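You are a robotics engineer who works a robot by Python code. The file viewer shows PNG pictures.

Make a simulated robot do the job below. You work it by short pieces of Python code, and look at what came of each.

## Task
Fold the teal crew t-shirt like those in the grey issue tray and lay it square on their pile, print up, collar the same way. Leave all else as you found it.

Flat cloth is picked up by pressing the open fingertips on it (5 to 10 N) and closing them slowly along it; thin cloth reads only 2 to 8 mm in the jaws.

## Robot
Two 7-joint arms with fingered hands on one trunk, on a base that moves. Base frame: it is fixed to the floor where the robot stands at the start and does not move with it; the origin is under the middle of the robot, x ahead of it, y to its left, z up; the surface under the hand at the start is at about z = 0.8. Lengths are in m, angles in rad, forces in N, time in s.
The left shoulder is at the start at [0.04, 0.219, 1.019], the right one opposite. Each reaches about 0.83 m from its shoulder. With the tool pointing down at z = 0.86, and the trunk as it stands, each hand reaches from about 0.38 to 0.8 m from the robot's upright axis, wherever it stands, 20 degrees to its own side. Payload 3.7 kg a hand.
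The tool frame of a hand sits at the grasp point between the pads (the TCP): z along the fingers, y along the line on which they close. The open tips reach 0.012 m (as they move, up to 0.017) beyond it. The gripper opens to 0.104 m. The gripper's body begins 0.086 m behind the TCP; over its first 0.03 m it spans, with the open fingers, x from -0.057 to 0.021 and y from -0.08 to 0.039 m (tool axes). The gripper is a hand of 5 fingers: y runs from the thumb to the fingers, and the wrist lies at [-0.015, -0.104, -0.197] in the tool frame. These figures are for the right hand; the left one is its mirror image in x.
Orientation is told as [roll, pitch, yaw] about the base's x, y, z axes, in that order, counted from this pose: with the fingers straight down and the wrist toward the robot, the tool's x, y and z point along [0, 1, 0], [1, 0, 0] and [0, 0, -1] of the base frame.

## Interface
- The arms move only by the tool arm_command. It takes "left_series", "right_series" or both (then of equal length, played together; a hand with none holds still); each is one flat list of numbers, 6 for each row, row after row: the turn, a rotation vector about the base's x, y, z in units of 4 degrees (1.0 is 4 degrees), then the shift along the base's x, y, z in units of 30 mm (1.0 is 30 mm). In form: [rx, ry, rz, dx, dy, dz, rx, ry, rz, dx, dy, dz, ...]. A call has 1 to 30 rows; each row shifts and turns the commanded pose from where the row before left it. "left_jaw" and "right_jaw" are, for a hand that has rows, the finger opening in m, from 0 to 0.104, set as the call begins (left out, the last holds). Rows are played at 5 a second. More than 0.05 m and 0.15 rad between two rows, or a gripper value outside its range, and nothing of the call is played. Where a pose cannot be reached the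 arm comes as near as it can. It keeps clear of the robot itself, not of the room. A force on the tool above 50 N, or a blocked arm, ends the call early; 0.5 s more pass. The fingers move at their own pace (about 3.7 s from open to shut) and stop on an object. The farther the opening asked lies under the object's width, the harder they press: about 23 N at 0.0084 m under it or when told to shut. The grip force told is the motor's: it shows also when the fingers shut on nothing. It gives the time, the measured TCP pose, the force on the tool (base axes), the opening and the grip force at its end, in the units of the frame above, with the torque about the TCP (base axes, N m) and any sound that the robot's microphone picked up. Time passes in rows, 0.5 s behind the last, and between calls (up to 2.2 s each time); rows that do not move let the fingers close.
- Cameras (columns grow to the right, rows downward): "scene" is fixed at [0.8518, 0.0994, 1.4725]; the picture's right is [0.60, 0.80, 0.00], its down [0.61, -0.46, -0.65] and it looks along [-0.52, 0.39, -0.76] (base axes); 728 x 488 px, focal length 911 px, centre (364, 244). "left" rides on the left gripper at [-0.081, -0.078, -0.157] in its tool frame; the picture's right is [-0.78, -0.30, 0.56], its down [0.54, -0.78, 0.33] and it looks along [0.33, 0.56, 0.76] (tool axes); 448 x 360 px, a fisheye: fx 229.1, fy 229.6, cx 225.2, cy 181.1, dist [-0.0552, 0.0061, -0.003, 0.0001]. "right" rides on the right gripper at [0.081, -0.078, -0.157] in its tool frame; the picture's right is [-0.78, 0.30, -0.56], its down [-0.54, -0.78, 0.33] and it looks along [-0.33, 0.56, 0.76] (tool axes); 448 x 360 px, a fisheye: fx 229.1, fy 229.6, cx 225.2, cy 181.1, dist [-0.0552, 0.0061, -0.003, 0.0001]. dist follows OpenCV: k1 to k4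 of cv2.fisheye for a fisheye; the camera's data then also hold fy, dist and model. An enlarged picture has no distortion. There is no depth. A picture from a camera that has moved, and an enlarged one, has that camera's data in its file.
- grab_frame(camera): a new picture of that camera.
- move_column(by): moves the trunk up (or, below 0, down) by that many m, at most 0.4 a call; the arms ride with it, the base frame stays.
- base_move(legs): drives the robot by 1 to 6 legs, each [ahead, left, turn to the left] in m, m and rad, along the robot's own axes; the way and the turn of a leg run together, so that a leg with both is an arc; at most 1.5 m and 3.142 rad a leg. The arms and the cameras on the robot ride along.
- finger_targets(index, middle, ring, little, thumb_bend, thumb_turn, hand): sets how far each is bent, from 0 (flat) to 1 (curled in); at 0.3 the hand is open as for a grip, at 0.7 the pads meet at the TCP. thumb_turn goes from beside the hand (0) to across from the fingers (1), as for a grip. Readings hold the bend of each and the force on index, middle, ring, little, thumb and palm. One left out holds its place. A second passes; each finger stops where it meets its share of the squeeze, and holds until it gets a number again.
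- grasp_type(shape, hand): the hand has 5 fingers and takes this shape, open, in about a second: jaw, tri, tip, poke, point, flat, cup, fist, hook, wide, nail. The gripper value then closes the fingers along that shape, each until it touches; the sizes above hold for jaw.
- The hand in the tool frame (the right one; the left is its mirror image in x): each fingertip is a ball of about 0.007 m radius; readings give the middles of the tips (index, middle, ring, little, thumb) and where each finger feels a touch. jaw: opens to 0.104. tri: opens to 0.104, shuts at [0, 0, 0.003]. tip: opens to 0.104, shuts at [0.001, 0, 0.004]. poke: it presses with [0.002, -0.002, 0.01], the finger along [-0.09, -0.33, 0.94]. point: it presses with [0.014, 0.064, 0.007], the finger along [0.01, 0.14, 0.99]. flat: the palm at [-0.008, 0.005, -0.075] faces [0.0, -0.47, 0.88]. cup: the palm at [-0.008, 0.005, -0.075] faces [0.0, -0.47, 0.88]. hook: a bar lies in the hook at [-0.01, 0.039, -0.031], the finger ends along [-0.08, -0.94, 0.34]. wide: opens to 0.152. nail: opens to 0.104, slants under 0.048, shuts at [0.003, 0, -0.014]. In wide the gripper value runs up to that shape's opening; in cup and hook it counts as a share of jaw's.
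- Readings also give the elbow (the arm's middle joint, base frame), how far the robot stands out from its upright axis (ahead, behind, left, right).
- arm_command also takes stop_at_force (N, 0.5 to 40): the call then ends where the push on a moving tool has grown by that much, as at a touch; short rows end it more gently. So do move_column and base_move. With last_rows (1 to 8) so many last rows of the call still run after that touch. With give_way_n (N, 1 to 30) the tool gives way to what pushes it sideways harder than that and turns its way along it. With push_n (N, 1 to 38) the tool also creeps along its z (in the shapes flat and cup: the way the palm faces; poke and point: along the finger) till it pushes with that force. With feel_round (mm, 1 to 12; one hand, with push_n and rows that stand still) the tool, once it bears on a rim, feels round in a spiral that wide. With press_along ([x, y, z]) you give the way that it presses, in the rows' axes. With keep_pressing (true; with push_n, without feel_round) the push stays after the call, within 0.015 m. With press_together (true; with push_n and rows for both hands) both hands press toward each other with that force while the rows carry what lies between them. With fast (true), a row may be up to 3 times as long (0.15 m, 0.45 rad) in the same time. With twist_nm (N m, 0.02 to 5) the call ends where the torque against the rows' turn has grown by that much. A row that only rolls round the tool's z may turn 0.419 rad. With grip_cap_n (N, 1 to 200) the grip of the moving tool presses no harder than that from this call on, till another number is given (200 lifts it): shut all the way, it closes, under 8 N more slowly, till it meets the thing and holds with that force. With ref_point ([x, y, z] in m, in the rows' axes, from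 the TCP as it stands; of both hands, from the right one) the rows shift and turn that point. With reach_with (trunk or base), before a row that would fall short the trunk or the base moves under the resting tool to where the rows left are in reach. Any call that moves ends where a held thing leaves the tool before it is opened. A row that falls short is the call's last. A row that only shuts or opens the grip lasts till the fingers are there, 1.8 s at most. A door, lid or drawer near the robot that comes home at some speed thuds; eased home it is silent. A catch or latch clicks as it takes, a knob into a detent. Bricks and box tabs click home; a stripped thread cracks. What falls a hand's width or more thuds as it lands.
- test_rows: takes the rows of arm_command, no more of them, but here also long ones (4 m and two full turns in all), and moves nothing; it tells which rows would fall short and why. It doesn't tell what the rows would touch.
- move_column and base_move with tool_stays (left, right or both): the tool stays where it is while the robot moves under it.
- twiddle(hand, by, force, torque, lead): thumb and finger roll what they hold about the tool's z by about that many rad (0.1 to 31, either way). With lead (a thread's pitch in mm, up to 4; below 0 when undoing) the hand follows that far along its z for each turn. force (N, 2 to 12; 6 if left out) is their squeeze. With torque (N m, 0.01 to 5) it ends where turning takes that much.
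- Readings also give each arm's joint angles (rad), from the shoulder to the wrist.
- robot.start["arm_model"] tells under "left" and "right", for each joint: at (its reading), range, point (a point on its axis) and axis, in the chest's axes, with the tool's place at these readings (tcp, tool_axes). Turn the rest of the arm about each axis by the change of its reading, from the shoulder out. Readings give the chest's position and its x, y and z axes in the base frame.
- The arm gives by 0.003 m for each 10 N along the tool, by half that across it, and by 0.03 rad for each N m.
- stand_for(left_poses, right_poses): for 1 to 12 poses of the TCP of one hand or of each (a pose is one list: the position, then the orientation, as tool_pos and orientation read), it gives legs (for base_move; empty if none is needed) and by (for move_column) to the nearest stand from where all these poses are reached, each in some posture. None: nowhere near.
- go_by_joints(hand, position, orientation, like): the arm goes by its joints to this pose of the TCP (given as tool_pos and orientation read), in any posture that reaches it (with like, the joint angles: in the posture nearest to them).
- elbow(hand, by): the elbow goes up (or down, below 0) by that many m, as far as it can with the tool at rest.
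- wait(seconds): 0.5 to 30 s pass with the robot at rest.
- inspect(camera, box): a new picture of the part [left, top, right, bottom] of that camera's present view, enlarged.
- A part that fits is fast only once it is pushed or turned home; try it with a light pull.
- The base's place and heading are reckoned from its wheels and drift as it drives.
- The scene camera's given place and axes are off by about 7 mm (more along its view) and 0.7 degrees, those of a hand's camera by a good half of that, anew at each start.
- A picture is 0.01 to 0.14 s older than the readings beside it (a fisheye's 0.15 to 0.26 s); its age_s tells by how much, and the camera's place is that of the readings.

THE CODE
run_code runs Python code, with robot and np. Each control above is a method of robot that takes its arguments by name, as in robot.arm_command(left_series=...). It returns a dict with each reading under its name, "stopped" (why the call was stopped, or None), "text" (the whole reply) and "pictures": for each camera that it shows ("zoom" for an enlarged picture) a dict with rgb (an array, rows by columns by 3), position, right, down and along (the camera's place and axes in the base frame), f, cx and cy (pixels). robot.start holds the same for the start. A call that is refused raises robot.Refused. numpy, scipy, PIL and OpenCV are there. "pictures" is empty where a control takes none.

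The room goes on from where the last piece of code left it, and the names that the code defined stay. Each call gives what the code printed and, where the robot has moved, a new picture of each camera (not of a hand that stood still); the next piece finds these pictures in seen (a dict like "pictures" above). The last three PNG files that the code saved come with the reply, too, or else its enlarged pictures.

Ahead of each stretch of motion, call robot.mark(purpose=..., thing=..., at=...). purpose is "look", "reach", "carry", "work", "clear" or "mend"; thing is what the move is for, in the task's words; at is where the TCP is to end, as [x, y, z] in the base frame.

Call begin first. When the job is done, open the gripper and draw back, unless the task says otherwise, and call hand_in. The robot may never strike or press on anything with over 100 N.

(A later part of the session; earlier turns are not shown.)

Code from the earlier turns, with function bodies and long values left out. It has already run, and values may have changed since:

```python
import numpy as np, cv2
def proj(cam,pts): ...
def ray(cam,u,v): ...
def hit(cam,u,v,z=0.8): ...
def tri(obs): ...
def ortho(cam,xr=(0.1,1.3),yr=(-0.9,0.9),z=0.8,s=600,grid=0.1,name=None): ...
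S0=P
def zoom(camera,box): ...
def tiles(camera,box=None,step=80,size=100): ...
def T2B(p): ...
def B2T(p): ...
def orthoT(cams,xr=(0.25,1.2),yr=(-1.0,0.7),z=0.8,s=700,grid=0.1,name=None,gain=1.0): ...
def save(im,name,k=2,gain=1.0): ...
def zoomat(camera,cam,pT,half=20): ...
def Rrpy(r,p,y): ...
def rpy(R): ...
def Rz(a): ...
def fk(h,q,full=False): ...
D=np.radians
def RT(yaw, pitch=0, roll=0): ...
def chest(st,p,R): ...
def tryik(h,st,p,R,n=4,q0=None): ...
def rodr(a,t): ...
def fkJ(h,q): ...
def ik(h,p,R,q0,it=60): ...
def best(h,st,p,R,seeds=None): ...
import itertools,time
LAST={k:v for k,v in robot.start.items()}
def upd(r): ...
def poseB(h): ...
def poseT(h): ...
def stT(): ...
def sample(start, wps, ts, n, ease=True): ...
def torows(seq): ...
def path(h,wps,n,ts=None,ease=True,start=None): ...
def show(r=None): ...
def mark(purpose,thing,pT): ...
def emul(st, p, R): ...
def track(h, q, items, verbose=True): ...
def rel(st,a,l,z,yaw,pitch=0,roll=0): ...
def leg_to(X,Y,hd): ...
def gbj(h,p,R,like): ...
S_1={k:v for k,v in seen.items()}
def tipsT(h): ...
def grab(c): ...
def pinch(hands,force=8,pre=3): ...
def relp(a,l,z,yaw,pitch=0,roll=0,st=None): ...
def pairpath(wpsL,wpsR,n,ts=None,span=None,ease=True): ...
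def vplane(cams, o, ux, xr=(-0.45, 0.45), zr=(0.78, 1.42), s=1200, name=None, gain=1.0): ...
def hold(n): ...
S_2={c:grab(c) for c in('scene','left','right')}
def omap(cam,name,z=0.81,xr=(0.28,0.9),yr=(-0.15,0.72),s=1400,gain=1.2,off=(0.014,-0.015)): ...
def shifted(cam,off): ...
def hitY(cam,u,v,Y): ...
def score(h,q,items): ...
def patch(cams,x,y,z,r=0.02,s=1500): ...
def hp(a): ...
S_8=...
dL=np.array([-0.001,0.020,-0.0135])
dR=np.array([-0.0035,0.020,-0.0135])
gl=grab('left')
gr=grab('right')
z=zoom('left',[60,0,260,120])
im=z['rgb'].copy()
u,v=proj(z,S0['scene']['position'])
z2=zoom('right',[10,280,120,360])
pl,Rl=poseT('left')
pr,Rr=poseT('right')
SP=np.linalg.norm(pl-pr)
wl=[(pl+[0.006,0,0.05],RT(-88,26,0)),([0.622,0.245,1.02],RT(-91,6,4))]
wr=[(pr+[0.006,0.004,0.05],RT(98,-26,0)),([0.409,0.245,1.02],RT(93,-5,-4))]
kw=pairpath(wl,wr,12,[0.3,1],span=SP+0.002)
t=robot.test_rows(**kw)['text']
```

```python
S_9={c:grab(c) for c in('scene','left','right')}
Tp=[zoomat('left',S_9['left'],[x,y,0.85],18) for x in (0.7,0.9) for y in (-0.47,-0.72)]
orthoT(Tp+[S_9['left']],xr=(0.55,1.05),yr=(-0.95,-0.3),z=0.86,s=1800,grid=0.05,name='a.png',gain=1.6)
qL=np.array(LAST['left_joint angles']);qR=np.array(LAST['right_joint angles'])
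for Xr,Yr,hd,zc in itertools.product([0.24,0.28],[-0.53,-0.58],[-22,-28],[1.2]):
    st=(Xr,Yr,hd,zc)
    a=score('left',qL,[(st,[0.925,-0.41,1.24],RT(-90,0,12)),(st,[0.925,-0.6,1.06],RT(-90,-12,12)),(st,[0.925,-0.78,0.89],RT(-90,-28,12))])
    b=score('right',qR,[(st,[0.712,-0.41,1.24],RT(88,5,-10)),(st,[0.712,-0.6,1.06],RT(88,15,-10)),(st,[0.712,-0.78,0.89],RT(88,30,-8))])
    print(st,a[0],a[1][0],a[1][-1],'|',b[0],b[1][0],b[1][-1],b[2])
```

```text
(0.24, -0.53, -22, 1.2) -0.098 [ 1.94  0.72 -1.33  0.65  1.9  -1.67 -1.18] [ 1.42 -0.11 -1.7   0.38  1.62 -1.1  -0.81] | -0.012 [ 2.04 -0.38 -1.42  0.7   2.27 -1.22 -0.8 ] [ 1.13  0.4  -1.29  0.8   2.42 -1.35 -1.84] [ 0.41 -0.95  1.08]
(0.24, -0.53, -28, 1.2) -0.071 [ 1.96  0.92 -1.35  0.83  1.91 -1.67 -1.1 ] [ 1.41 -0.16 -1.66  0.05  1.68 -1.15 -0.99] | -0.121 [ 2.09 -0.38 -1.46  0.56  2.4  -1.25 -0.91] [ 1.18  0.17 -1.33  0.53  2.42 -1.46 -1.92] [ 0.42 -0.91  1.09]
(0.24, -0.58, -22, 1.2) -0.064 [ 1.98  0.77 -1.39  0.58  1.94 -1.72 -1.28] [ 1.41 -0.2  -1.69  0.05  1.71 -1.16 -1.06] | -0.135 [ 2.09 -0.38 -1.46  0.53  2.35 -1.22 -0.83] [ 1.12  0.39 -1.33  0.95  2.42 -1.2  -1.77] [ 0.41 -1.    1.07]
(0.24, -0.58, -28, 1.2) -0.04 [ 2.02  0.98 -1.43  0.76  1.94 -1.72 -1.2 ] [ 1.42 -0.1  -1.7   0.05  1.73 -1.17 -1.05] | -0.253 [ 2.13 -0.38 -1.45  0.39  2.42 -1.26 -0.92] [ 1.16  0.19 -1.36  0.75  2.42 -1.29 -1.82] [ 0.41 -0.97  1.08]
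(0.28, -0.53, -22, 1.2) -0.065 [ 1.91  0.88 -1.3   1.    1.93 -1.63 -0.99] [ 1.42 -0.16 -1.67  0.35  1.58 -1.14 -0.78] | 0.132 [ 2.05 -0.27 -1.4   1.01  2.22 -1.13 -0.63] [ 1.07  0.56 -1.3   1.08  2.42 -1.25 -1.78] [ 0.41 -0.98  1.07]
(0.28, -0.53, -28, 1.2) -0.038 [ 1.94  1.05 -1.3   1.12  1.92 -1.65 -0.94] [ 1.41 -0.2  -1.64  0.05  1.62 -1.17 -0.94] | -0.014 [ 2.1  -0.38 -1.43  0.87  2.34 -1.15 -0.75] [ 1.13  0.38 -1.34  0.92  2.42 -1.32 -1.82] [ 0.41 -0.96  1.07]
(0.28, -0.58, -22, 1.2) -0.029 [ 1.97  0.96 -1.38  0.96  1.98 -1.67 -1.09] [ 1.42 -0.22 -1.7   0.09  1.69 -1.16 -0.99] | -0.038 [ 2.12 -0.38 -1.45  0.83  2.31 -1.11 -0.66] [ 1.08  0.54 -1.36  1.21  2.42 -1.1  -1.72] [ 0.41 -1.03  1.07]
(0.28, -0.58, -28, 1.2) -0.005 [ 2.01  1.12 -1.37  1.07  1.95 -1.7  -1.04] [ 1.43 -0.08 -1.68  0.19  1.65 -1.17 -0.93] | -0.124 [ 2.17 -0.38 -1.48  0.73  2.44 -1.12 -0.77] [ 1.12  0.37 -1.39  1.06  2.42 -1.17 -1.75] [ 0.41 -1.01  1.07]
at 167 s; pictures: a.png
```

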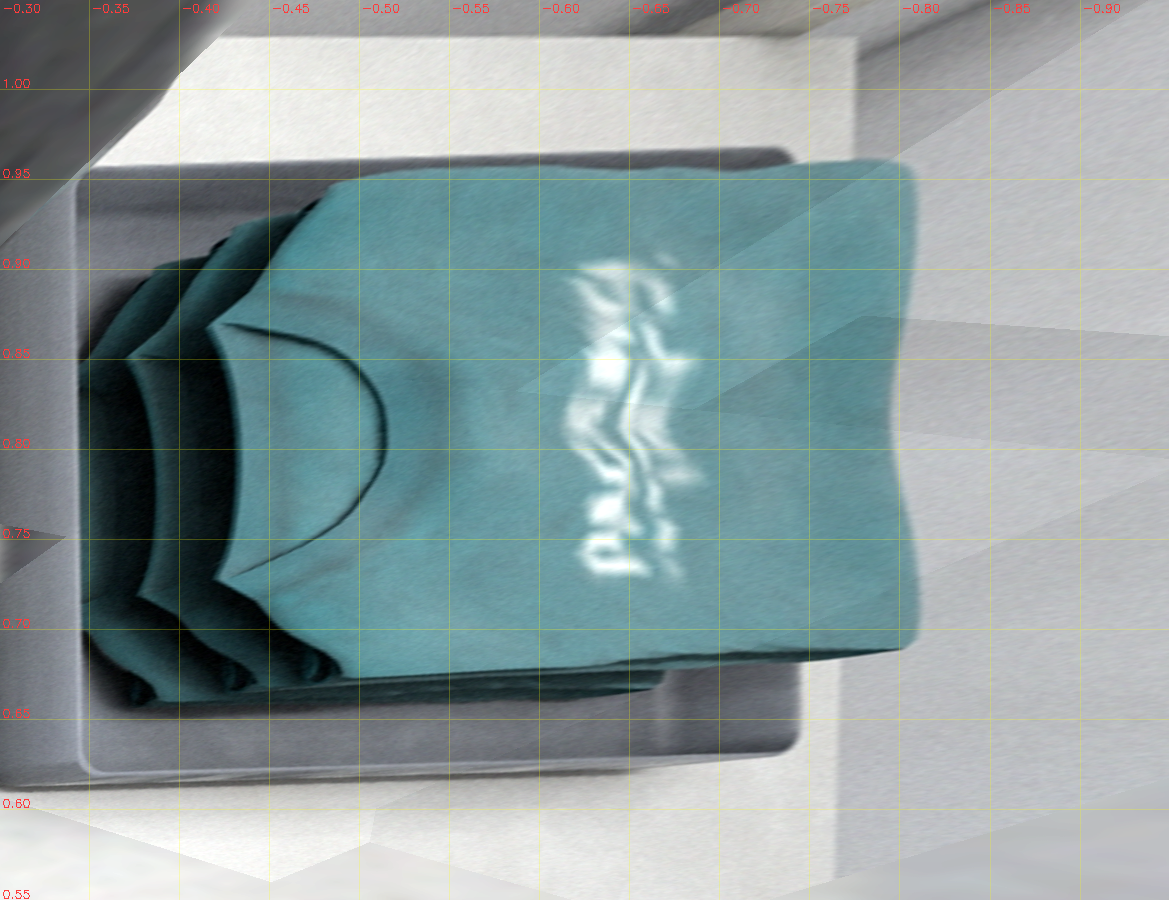

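```python
for Xr,Yr,hd in itertools.product([0.24,0.27],[-0.53,-0.56],[-28,-34,-40]):
    st=(Xr,Yr,hd,1.2);sa=(Xr,Yr+0.15,hd,1.2)
    a=score('left',qL,[(sa,[0.92,-0.39,1.24],RT(-88,0,12)),(sa,[0.92,-0.46,1.17],RT(-88,-4,12)),(st,[0.925,-0.785,0.89],RT(-85,-22,16))])
    b=score('right',qR,[(sa,[0.707,-0.39,1.24],RT(88,5,-12)),(sa,[0.707,-0.46,1.17],RT(88,8,-12)),(st,[0.712,-0.785,0.89],RT(86,28,-12))])
    print(st,a[0],a[1][0],a[1][-1],'|',b[0],b[1][0],b[1][-1],b[2])
```

```text
(0.24, -0.53, -28, 1.2) -0.049 [ 1.84  0.69 -1.15  0.87  1.71 -1.58 -0.85] [ 1.4  -0.16 -1.47  0.05  1.47 -1.04 -0.93] | 0.253 [ 1.95 -0.15 -1.34  0.95  2.2  -1.28 -0.88] [ 1.15  0.29 -1.32  0.78  2.39 -1.28 -1.87] [ 0.39 -0.94  1.08]
(0.24, -0.53, -34, 1.2) -0.028 [ 1.85  0.88 -1.17  1.02  1.73 -1.59 -0.79] [ 1.4   0.09 -1.52  0.35  1.45 -1.06 -0.76] | 0.102 [ 2.   -0.3  -1.38  0.78  2.32 -1.31 -1.01] [ 1.2   0.06 -1.37  0.48  2.41 -1.4  -1.96] [ 0.4  -0.9   1.09]
(0.24, -0.53, -40, 1.2) 0.227 [ 1.88  1.05 -1.19  1.13  1.73 -1.61 -0.74] [ 1.4   0.15 -1.47  0.26  1.45 -1.07 -0.82] | -0.063 [ 2.05 -0.38 -1.42  0.59  2.44 -1.36 -1.13] [ 1.22 -0.1  -1.39  0.35  2.41 -1.44 -2.  ] [ 0.39 -0.88  1.1 ]
(0.24, -0.56, -28, 1.2) -0.029 [ 1.86  0.77 -1.18  0.9   1.75 -1.59 -0.88] [ 1.4  -0.11 -1.5   0.08  1.53 -1.05 -0.96] | 0.185 [ 1.98 -0.22 -1.37  0.91  2.24 -1.25 -0.87] [ 1.15  0.3  -1.37  0.88  2.41 -1.18 -1.82] [ 0.39 -0.97  1.08]
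(0.24, -0.56, -34, 1.2) -0.004 [ 1.88  0.95 -1.2   1.04  1.76 -1.6  -0.82] [ 1.41  0.04 -1.48  0.18  1.49 -1.07 -0.9 ] | 0.031 [ 2.03 -0.37 -1.4   0.73  2.34 -1.29 -1.  ] [ 1.19  0.09 -1.39  0.64  2.41 -1.29 -1.89] [ 0.39 -0.94  1.08]
(0.24, -0.56, -40, 1.2) 0.376 [ 1.9   1.12 -1.21  1.14  1.76 -1.63 -0.78] [ 1.4   0.37 -1.53  0.62  1.44 -1.08 -0.65] | -0.104 [ 2.08 -0.38 -1.44  0.58  2.47 -1.33 -1.11] [ 1.23 -0.21 -1.4   0.21  2.42 -1.46 -2.03] [ 0.4  -0.88  1.1 ]
(0.27, -0.53, -28, 1.2) -0.027 [ 1.81  0.78 -1.13  1.08  1.72 -1.57 -0.72] [ 1.39 -0.05 -1.51  0.35  1.41 -1.06 -0.72] | 0.335 [ 1.93 -0.07 -1.29  1.15  2.14 -1.25 -0.76] [ 1.07  0.41 -1.23  1.    2.29 -1.23 -1.78] [ 0.38 -0.97  1.06]
(0.27, -0.53, -34, 1.2) 0.24 [ 1.83  0.95 -1.15  1.2   1.74 -1.59 -0.67] [ 1.4   0.02 -1.46  0.27  1.4  -1.08 -0.77] | 0.209 [ 1.99 -0.19 -1.36  1.02  2.28 -1.25 -0.89] [ 1.17  0.24 -1.39  0.81  2.42 -1.27 -1.87] [ 0.39 -0.94  1.08]
(0.27, -0.53, -40, 1.2) 0.399 [ 1.86  1.12 -1.16  1.3   1.75 -1.61 -0.63] [ 1.39  0.32 -1.51  0.69  1.36 -1.1  -0.53] | 0.073 [ 2.04 -0.33 -1.39  0.87  2.39 -1.27 -1.01] [ 1.2   0.01 -1.4   0.54  2.42 -1.39 -1.95] [ 0.4  -0.9   1.09]
(0.27, -0.56, -28, 1.2) -0.003 [ 1.83  0.85 -1.16  1.11  1.77 -1.58 -0.75] [ 1.41 -0.11 -1.46  0.13  1.45 -1.07 -0.89] | 0.271 [ 1.97 -0.13 -1.33  1.12  2.18 -1.21 -0.75] [ 1.1   0.41 -1.33  1.09  2.35 -1.12 -1.75] [ 0.39 -1.    1.07]
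(0.27, -0.56, -34, 1.2) 0.408 [ 1.85  1.02 -1.18  1.22  1.78 -1.6  -0.71] [ 1.4   0.23 -1.52  0.64  1.39 -1.09 -0.6 ] | 0.143 [ 2.02 -0.26 -1.38  0.98  2.31 -1.21 -0.87] [ 1.16  0.24 -1.42  0.92  2.42 -1.18 -1.82] [ 0.39 -0.97  1.08]
(0.27, -0.56, -40, 1.2) 0.377 [ 1.88  1.18 -1.18  1.31  1.78 -1.63 -0.67] [ 1.4   0.46 -1.54  0.88  1.36 -1.09 -0.46] | -0.009 [ 2.07 -0.38 -1.42  0.84  2.43 -1.24 -0.99] [ 1.18  0.04 -1.43  0.7   2.42 -1.28 -1.89] [ 0.39 -0.94  1.08]
at 167 s; pictures: none, as the robot has not moved
```

```python
SA=(0.27,-0.385,-35,1.2);SP=0.214
hl=emul(SA,[0.92,-0.375,1.235],RT(-89,0,10));hr=emul(SA,[0.92-SP,-0.38,1.235],RT(90,3,-10));print(hl[0],hr[0])
kw=pairpath([hl],[hr],13,span=SP)
t=robot.test_rows(**kw)['text'];print(t[:300])
if t.startswith('every'):
    mark('carry','teal crew t-shirt',hr[0])
    show(robot.arm_command(**kw))
    save(zoom('left',[170,40,448,360]),'a.png',2,1.8)
```

```text
[0.65931014 0.34333867 1.2354    ] [0.45213341 0.28949816 1.2354    ]
every row is in reach
left fingertips at the last pose, as now bent (base frame): [[0.48, 0.559, 1.23], [0.493, 0.568, 1.233], [0.504, 0.581, 1.24], [0.539, 0.556, 1.254], [0.473, 0.577, 1.231]]
right fingertips at the last pose, as now bent (base frame): [[0.303, 0.439, 1.23], [0.316, 0.449, 1.233]
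t 170.6 stopped None
["left joints allow a turn about the tool's z of: [0.698, -3.142]", "right joints allow a turn about the tool's z of: [1.571, -0.175]"]
left T [0.6595 0.3436 1.235 ] roll,pitch,yaw [  9.8   0.2 -76. ] F [-1.1  0.3 -0.4] open 0.0 grip 22.7 ff [0.1, 0.1, 0.0, 0.0, 0.0, 0.0] q [1.737, 0.963, -0.96, 1.196, 1.677, -1.702, -0.684] elb [0.41 0.54 1.24]
right T [0.4519 0.2901 1.2364] roll,pitch,yaw [-10.   -3.  103.3] F [ 0.1  0.4 -0.9] open 0.0 grip 23.1 ff [0.1, 0.0, 0.0, 0.1, 0.0, 0.1] q [2.054, -0.262, -1.433, 0.93, 2.402, -1.279, -0.963] elb [ 0.27 -0.04  1.34]
stand [  0.029   0.185 -21.771   1.2  ] [0.6, 0.32, 0.55, 0.28]
at 171 s; pictures: scene, right, left, a.png
```

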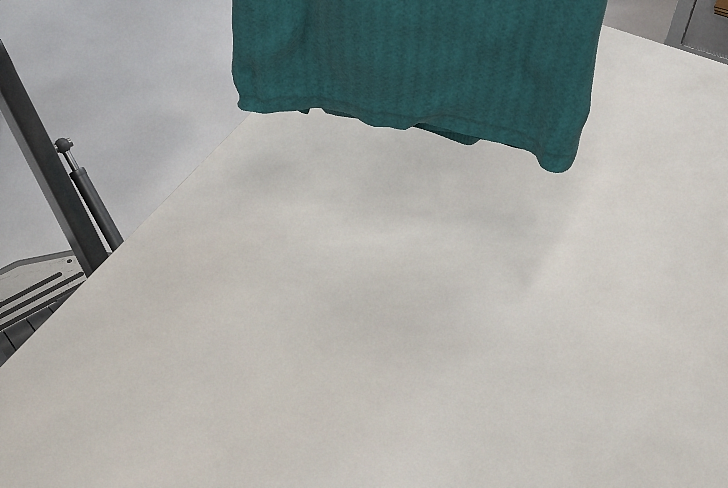

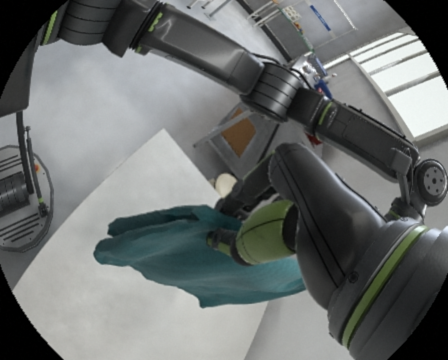

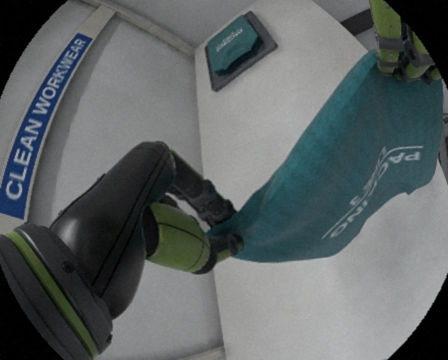

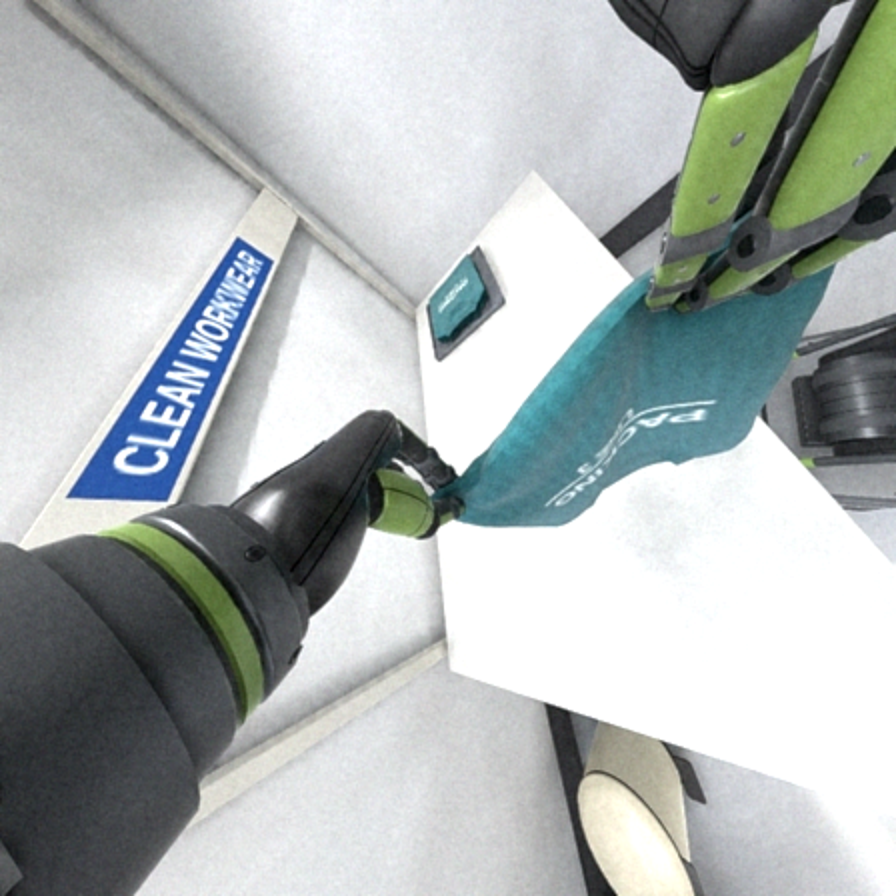

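```python
S_10={c:grab(c) for c in('scene','left','right')}
Zs=shifted(zoom('scene',[215,0,625,200]),[0.013,-0.001,0]);Zr=zoom('right',[80,190,320,320]);Zl=zoom('left',[290,110,448,270])
save(Zs,'a.png',1.6,1.5);save(Zr,'b.png',2.4,1.6);save(Zl,'c.png',2.2,1.8)
Tp10=[zoomat('left',S_10['left'],[x,y,0.85],16) for x in (0.72,0.9) for y in (-0.47,-0.72)]
```

```text
at 171 s; pictures: a.png, b.png, c.png
```

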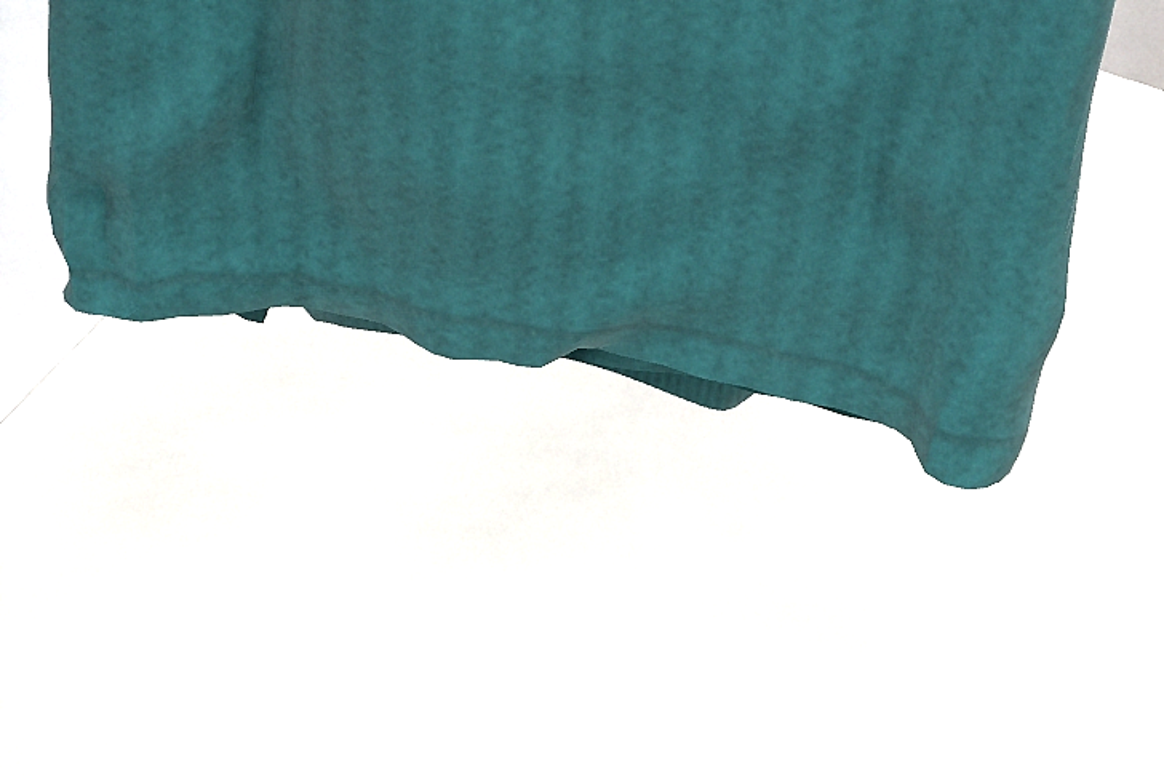

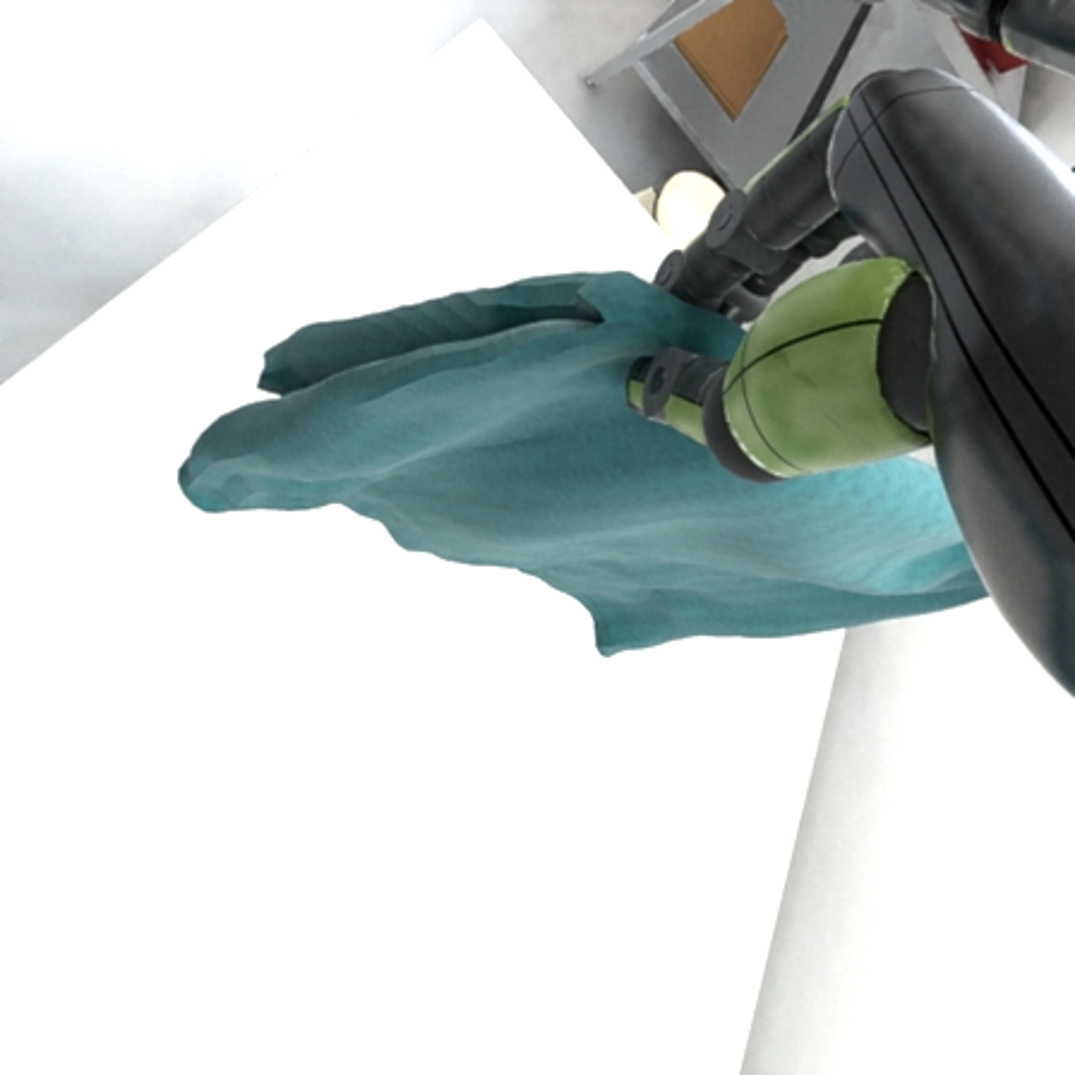

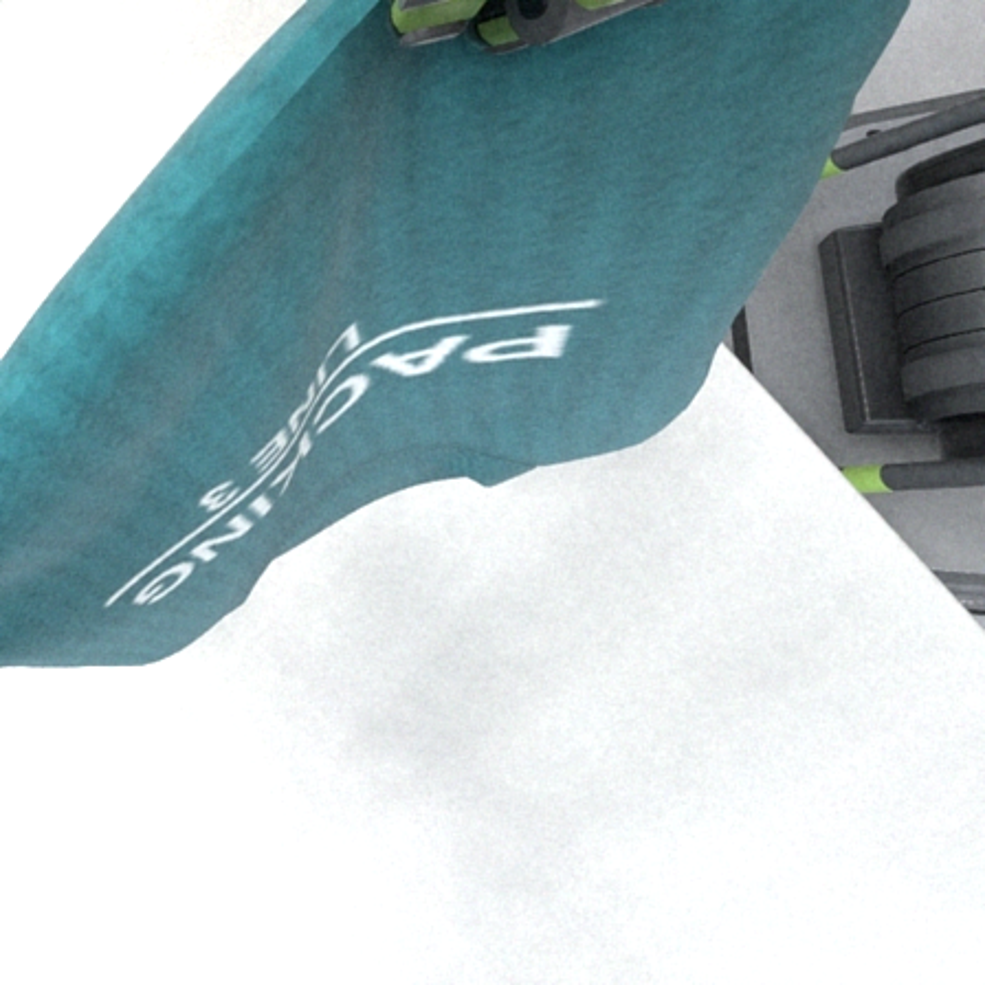

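```python
def T3(*obs):
    p,e=tri([(c,u/k,v/k) for c,u,v,k in obs]);return B2T(p).round(3),np.round(e,4)
print('near tip',T3((Zs,263,322,1.6),(Zl,489,486,2.2)))
print('far tip',T3((Zs,724,409,1.6),(Zl,243,604,2.2)))
print('near hem',T3((Zs,68,300,1.6),(Zr,182,480,2.4)))
print('far hem',T3((Zs,972,488,1.6),(Zr,605,656,2.4)))
orthoT(Tp10+[S_10['left']],xr=(0.55,1.05),yr=(-0.95,-0.3),z=0.86,s=1800,grid=0.05,name='a.png',gain=1.6)
print(B2T(S_9['left']['position']),B2T(S_10['left']['position']))
```

```text
near tip (array([0.465, 0.317, 0.889]), array([0.0128, 0.0128]))
far tip (array([0.608, 0.357, 0.889]), array([0.0029, 0.0029]))
near hem (array([0.434, 0.237, 0.947]), array([0.0002, 0.0002]))
far hem (array([0.704, 0.3  , 0.948]), array([0.0024, 0.0024]))
[0.53281393 0.34146883 1.1609    ] [0.53761684 0.39313151 1.3765    ]
at 171 s; pictures: a.png
```

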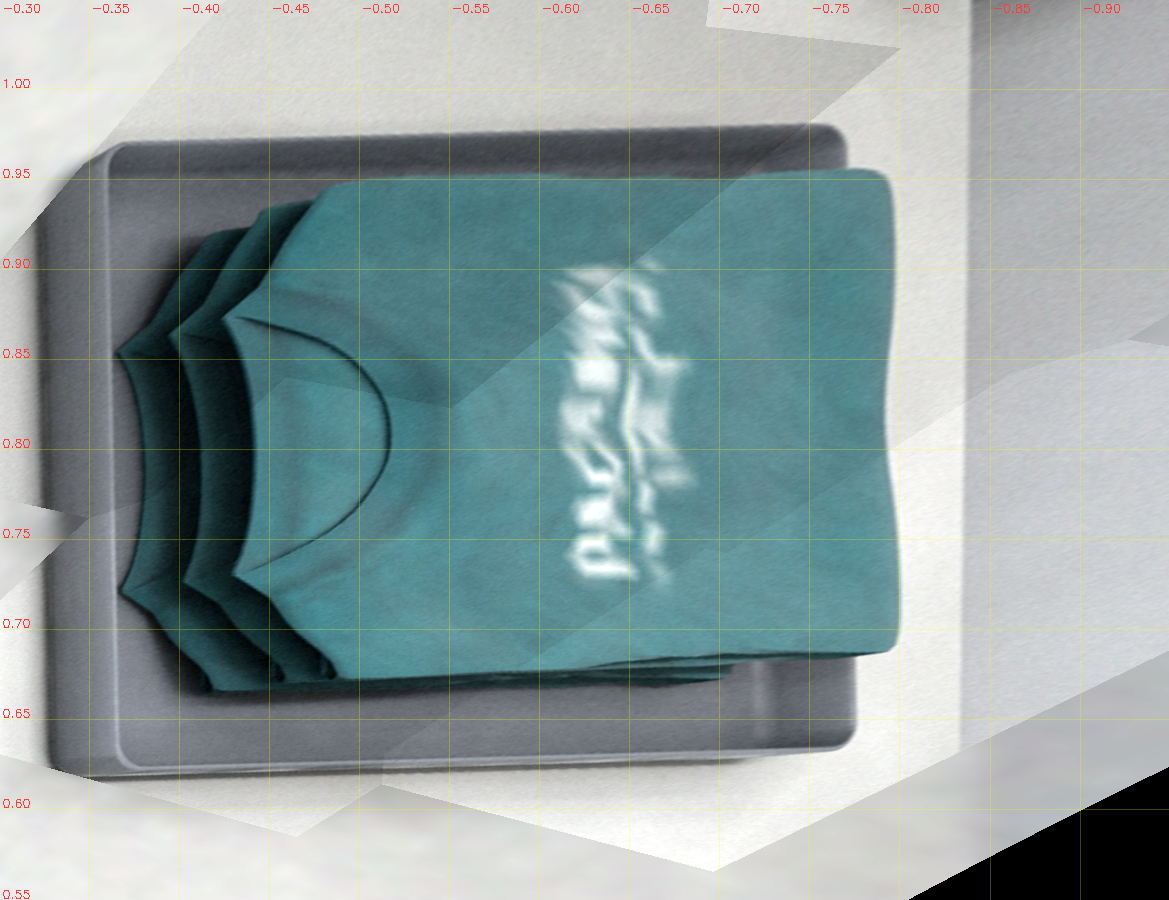

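```python
mark('carry','teal crew t-shirt',[0.706,-0.38,1.235])
show(robot.base_move(legs=[leg_to(0.26,-0.375,-35)]))
S_11={c:grab(c) for c in('scene','left','right')}
Tp11=tiles('left',box=[150,0,448,330],step=60,size=80)
orthoT(Tp11+[S_11['left']],xr=(0.55,1.15),yr=(-0.98,-0.25),z=0.86,s=1600,grid=0.05,name='a.png',gain=1.6);
```

```text
t 175.2 stopped None
[]
left T [ 0.9158 -0.3701  1.2348] roll,pitch,yaw [  9.8   0.3 -89.4] F [-1.1  0.9 -0.5] open 0.0 grip 23.1 ff [0.0, 0.0, 0.0, 0.0, 0.0, 0.0] q [1.737, 0.962, -0.96, 1.194, 1.677, -1.702, -0.684] elb [ 0.72 -0.12  1.24]
right T [ 0.7018 -0.3748  1.236 ] roll,pitch,yaw [-10.   -3.   89.8] F [ 0.3 -0.  -0.9] open 0.0 grip 22.9 ff [0.0, 0.0, 0.1, 0.0, 0.1, 0.1] q [2.053, -0.262, -1.433, 0.929, 2.402, -1.281, -0.965] elb [ 0.44 -0.65  1.34]
stand [  0.261  -0.38  -35.35    1.2  ] [0.6, 0.32, 0.55, 0.28]
at 177 s; pictures: scene, right, left, a.png
```

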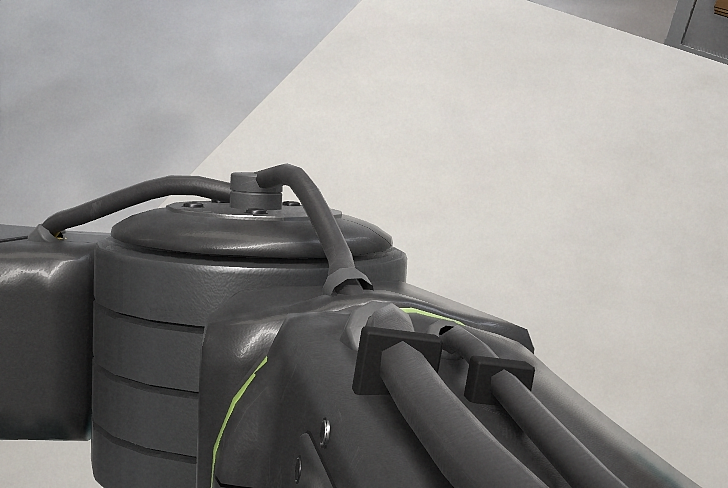

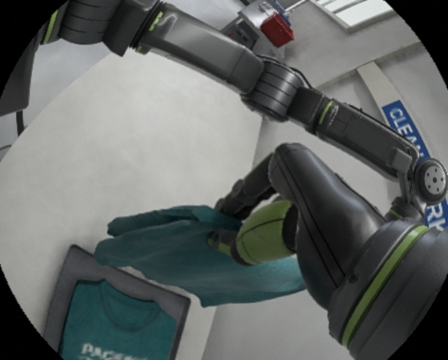

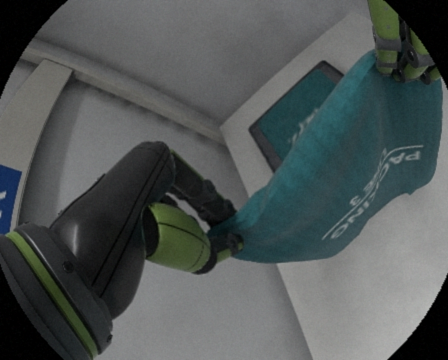

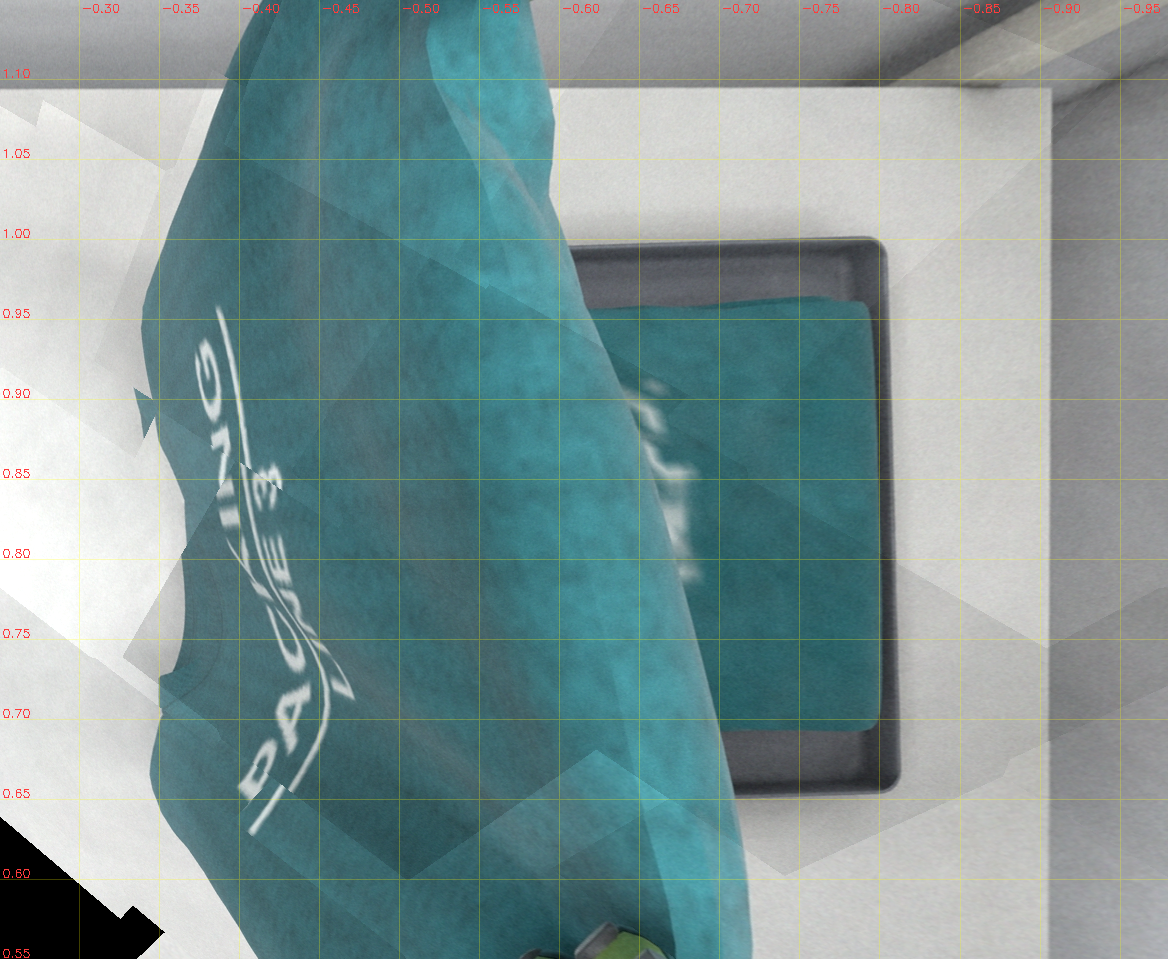

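```python
Tr11=tiles('right',box=[30,220,230,360],step=45,size=65)
orthoT(Tr11+[S_11['right']],xr=(0.55,1.15),yr=(-0.98,-0.25),z=0.86,s=1600,grid=0.05,name='a.png',gain=1.5)
print(B2T(S_11['left']['position']),B2T(S_11['right']['position']))
```

```text
[ 0.80847394 -0.29256298  1.3765    ] [ 0.59332448 -0.45909262  1.3731    ]
at 178 s; pictures: a.png
```

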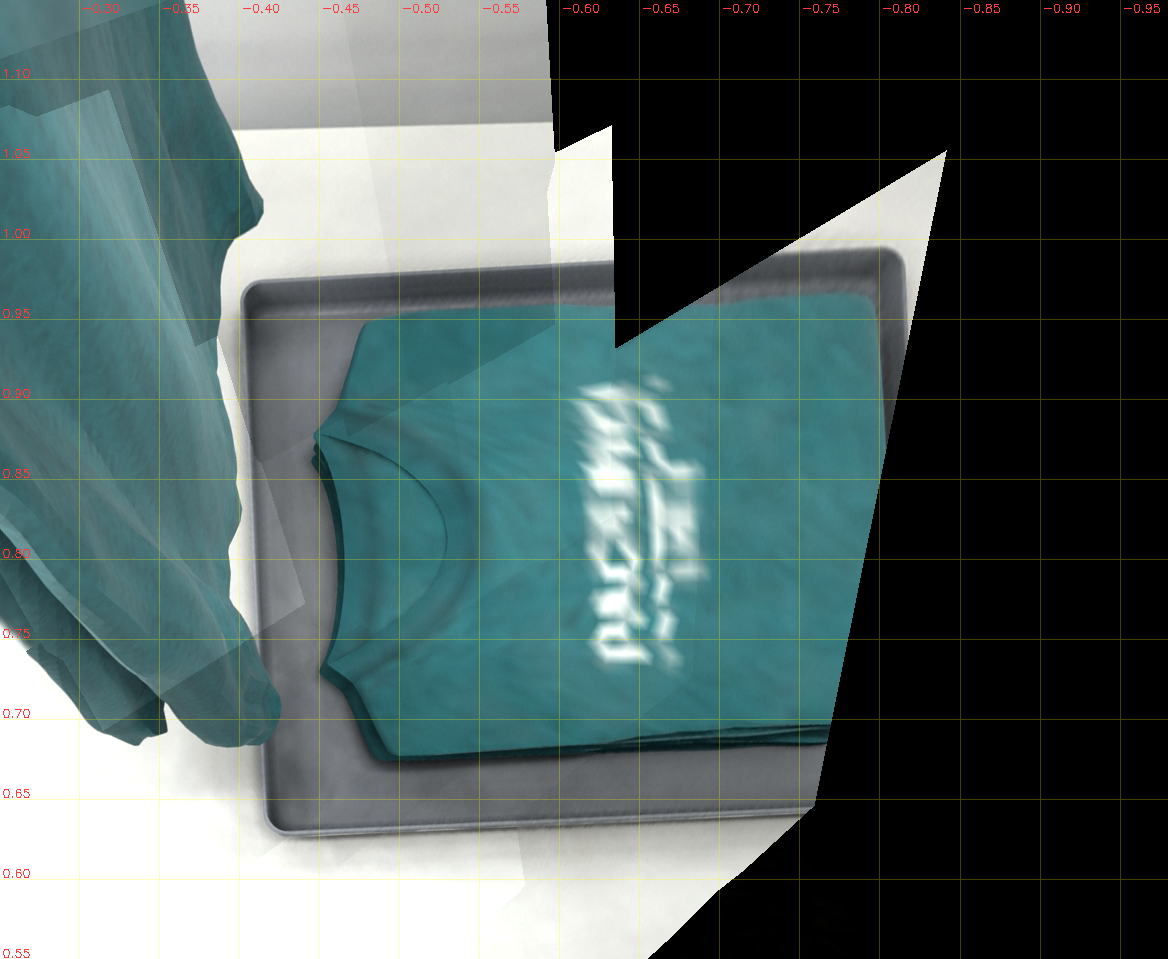

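```python
def both(Y,z,pl_,pr_,rl=11,rr=-11,ang=2.0,dx=0.0):
    X=0.811+dx+(-0.45-Y)*0.05;c,s=np.cos(D(ang)),np.sin(D(ang))
    return ([X+SP/2*c,Y+SP/2*s,z],RT(-89+ang,pl_,rl)),([X-SP/2*c,Y-SP/2*s,z],RT(88+ang,pr_,rr))
W=[both(-0.378,1.175,0,4),both(-0.405,1.137,-2,6),both(-0.445,1.114,-4,8),both(-0.505,1.088,-7,11),both(-0.56,1.06,-10,14,13)]
kw=pairpath([w[0] for w in W],[w[1] for w in W],20,[0.22,0.39,0.56,0.79,1])
t=robot.test_rows(**kw)['text'];print(t[:400])
if t.startswith('every'):
    mark('carry','teal crew t-shirt',W[-1][1][0])
    show(robot.arm_command(**kw))
```

```text
every row is in reach
left fingertips at the last pose, as now bent (base frame): [[1.059, -0.174, 1.054], [1.074, -0.169, 1.058], [1.088, -0.16, 1.066], [1.118, -0.193, 1.074], [1.057, -0.156, 1.059]]
right fingertips at the last pose, as now bent (base frame): [[0.861, -0.252, 1.055], [0.876, -0.246, 1.058], [0.894, -0.245, 1.064], [0.906, -0.244, 1.08], [0.874, -0.266, 1.053]]
t 182.8 stopped None
["left joints allow a turn about the tool's z of: [0.524, -2.618]", "right joints allow a turn about the tool's z of: [1.396, -1.571]"]
left T [ 0.9227 -0.5567  1.0605] roll,pitch,yaw [ 13.1   9.9 -87.1] F [-1.3  0.1 -0.1] open 0.0 grip 22.5 ff [0.2, 0.0, 0.0, 0.1, 0.0, 0.0] q [1.517, 0.578, -1.169, 1.096, 1.379, -1.361, -0.525] elb [ 0.74 -0.25  1.19]
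right T [ 0.7086 -0.5636  1.0591] roll,pitch,yaw [-11.1 -13.7  90.2] F [ 0.3  0.5 -0.5] open 0.0 grip 22.6 ff [0.1, 0.0, 0.1, 0.0, 0.1, 0.0] q [1.6, 0.201, -1.51, 1.173, 2.37, -1.194, -1.391] elb [ 0.4  -0.79  1.21]
stand [  0.261  -0.38  -35.35    1.196] [0.71, 0.32, 0.45, 0.33]
at 183 s; pictures: scene, right, left
```

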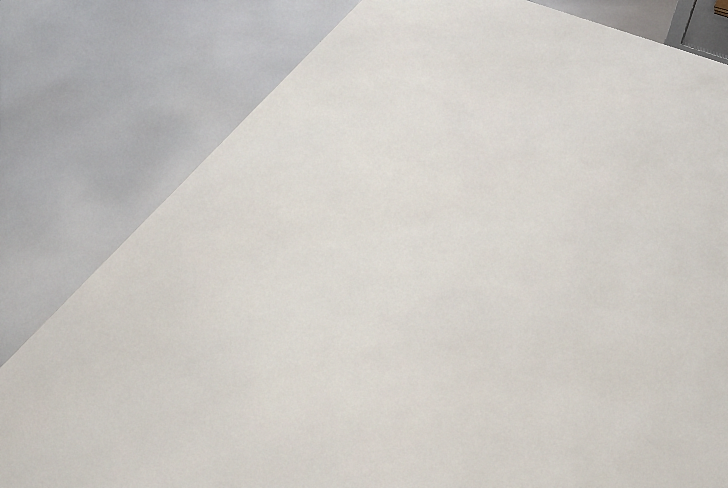

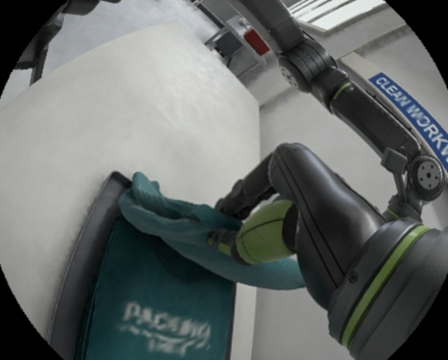

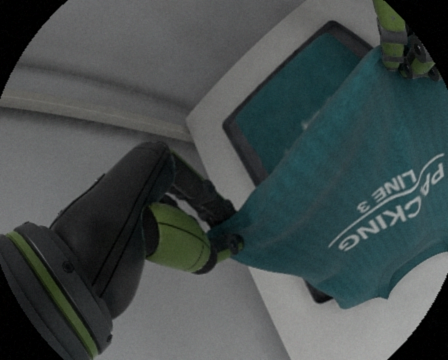

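```python
mark('carry','teal crew t-shirt',poseT('right')[0])
show(robot.base_move(legs=[leg_to(0.265,-0.54,-35.3)],tool_stays='both'))
S_12={c:grab(c) for c in('left','right')}
Tl=tiles('left',box=[210,0,448,330],step=60,size=80);Tr=tiles('right',box=[30,150,260,360],step=55,size=75)
orthoT(Tl+[S_12['left']],xr=(0.55,1.1),yr=(-0.9,-0.3),z=0.86,s=1600,grid=0.05,name='a.png',gain=1.7)
orthoT(Tr+[S_12['right']],xr=(0.55,1.1),yr=(-0.9,-0.3),z=0.86,s=1600,grid=0.05,name='b.png',gain=1.5)
W=[both(-0.66,0.988,-15,20,14),both(-0.73,0.93,-20,26,15),both(-0.765,0.897,-24,30,16)]
kw=pairpath([w[0] for w in W],[w[1] for w in W],14,[0.45,0.8,1])
print(robot.test_rows(**kw)['text'][:400])
```

```text
t 186.9 stopped None
[]
left T [ 0.9228 -0.5517  1.0598] roll,pitch,yaw [ 13.1   9.8 -87. ] F [-1.   0.2  0.1] open 0.0 grip 22.9 ff [0.1, 0.0, 0.0, 0.0, 0.0, 0.0] q [1.417, 1.037, -1.089, 1.477, 1.517, -1.395, -0.595] elb [ 0.72 -0.26  1.18]
right T [ 0.7094 -0.5589  1.0592] roll,pitch,yaw [-11.1 -14.2  90.3] F [ 0.2  0.2 -0.7] open 0.0 grip 22.9 ff [0.1, 0.1, 0.0, 0.0, 0.0, 0.0] q [1.648, -0.037, -1.573, 1.299, 2.304, -0.902, -1.126] elb [ 0.45 -0.89  1.22]
stand [  0.264  -0.53  -35.121   1.196] [0.62, 0.32, 0.56, 0.27]
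every row is in reach
left fingertips at the last pose, as now bent (base frame): [[1.146, -0.359, 0.891], [1.161, -0.355, 0.894], [1.176, -0.348, 0.904], [1.205, -0.383, 0.902], [1.144, -0.342, 0.899]]
right fingertips at the last pose, as now bent (base frame): [[0.948, -0.438, 0.894], [0.963, -0.433, 0.898], [0.981, -0.433, 0.902], [0.995, -0.436, 0.915], [0.96, -0.45, 0.888]]
at 189 s; pictures: scene, right, left, a.png, b.png
```

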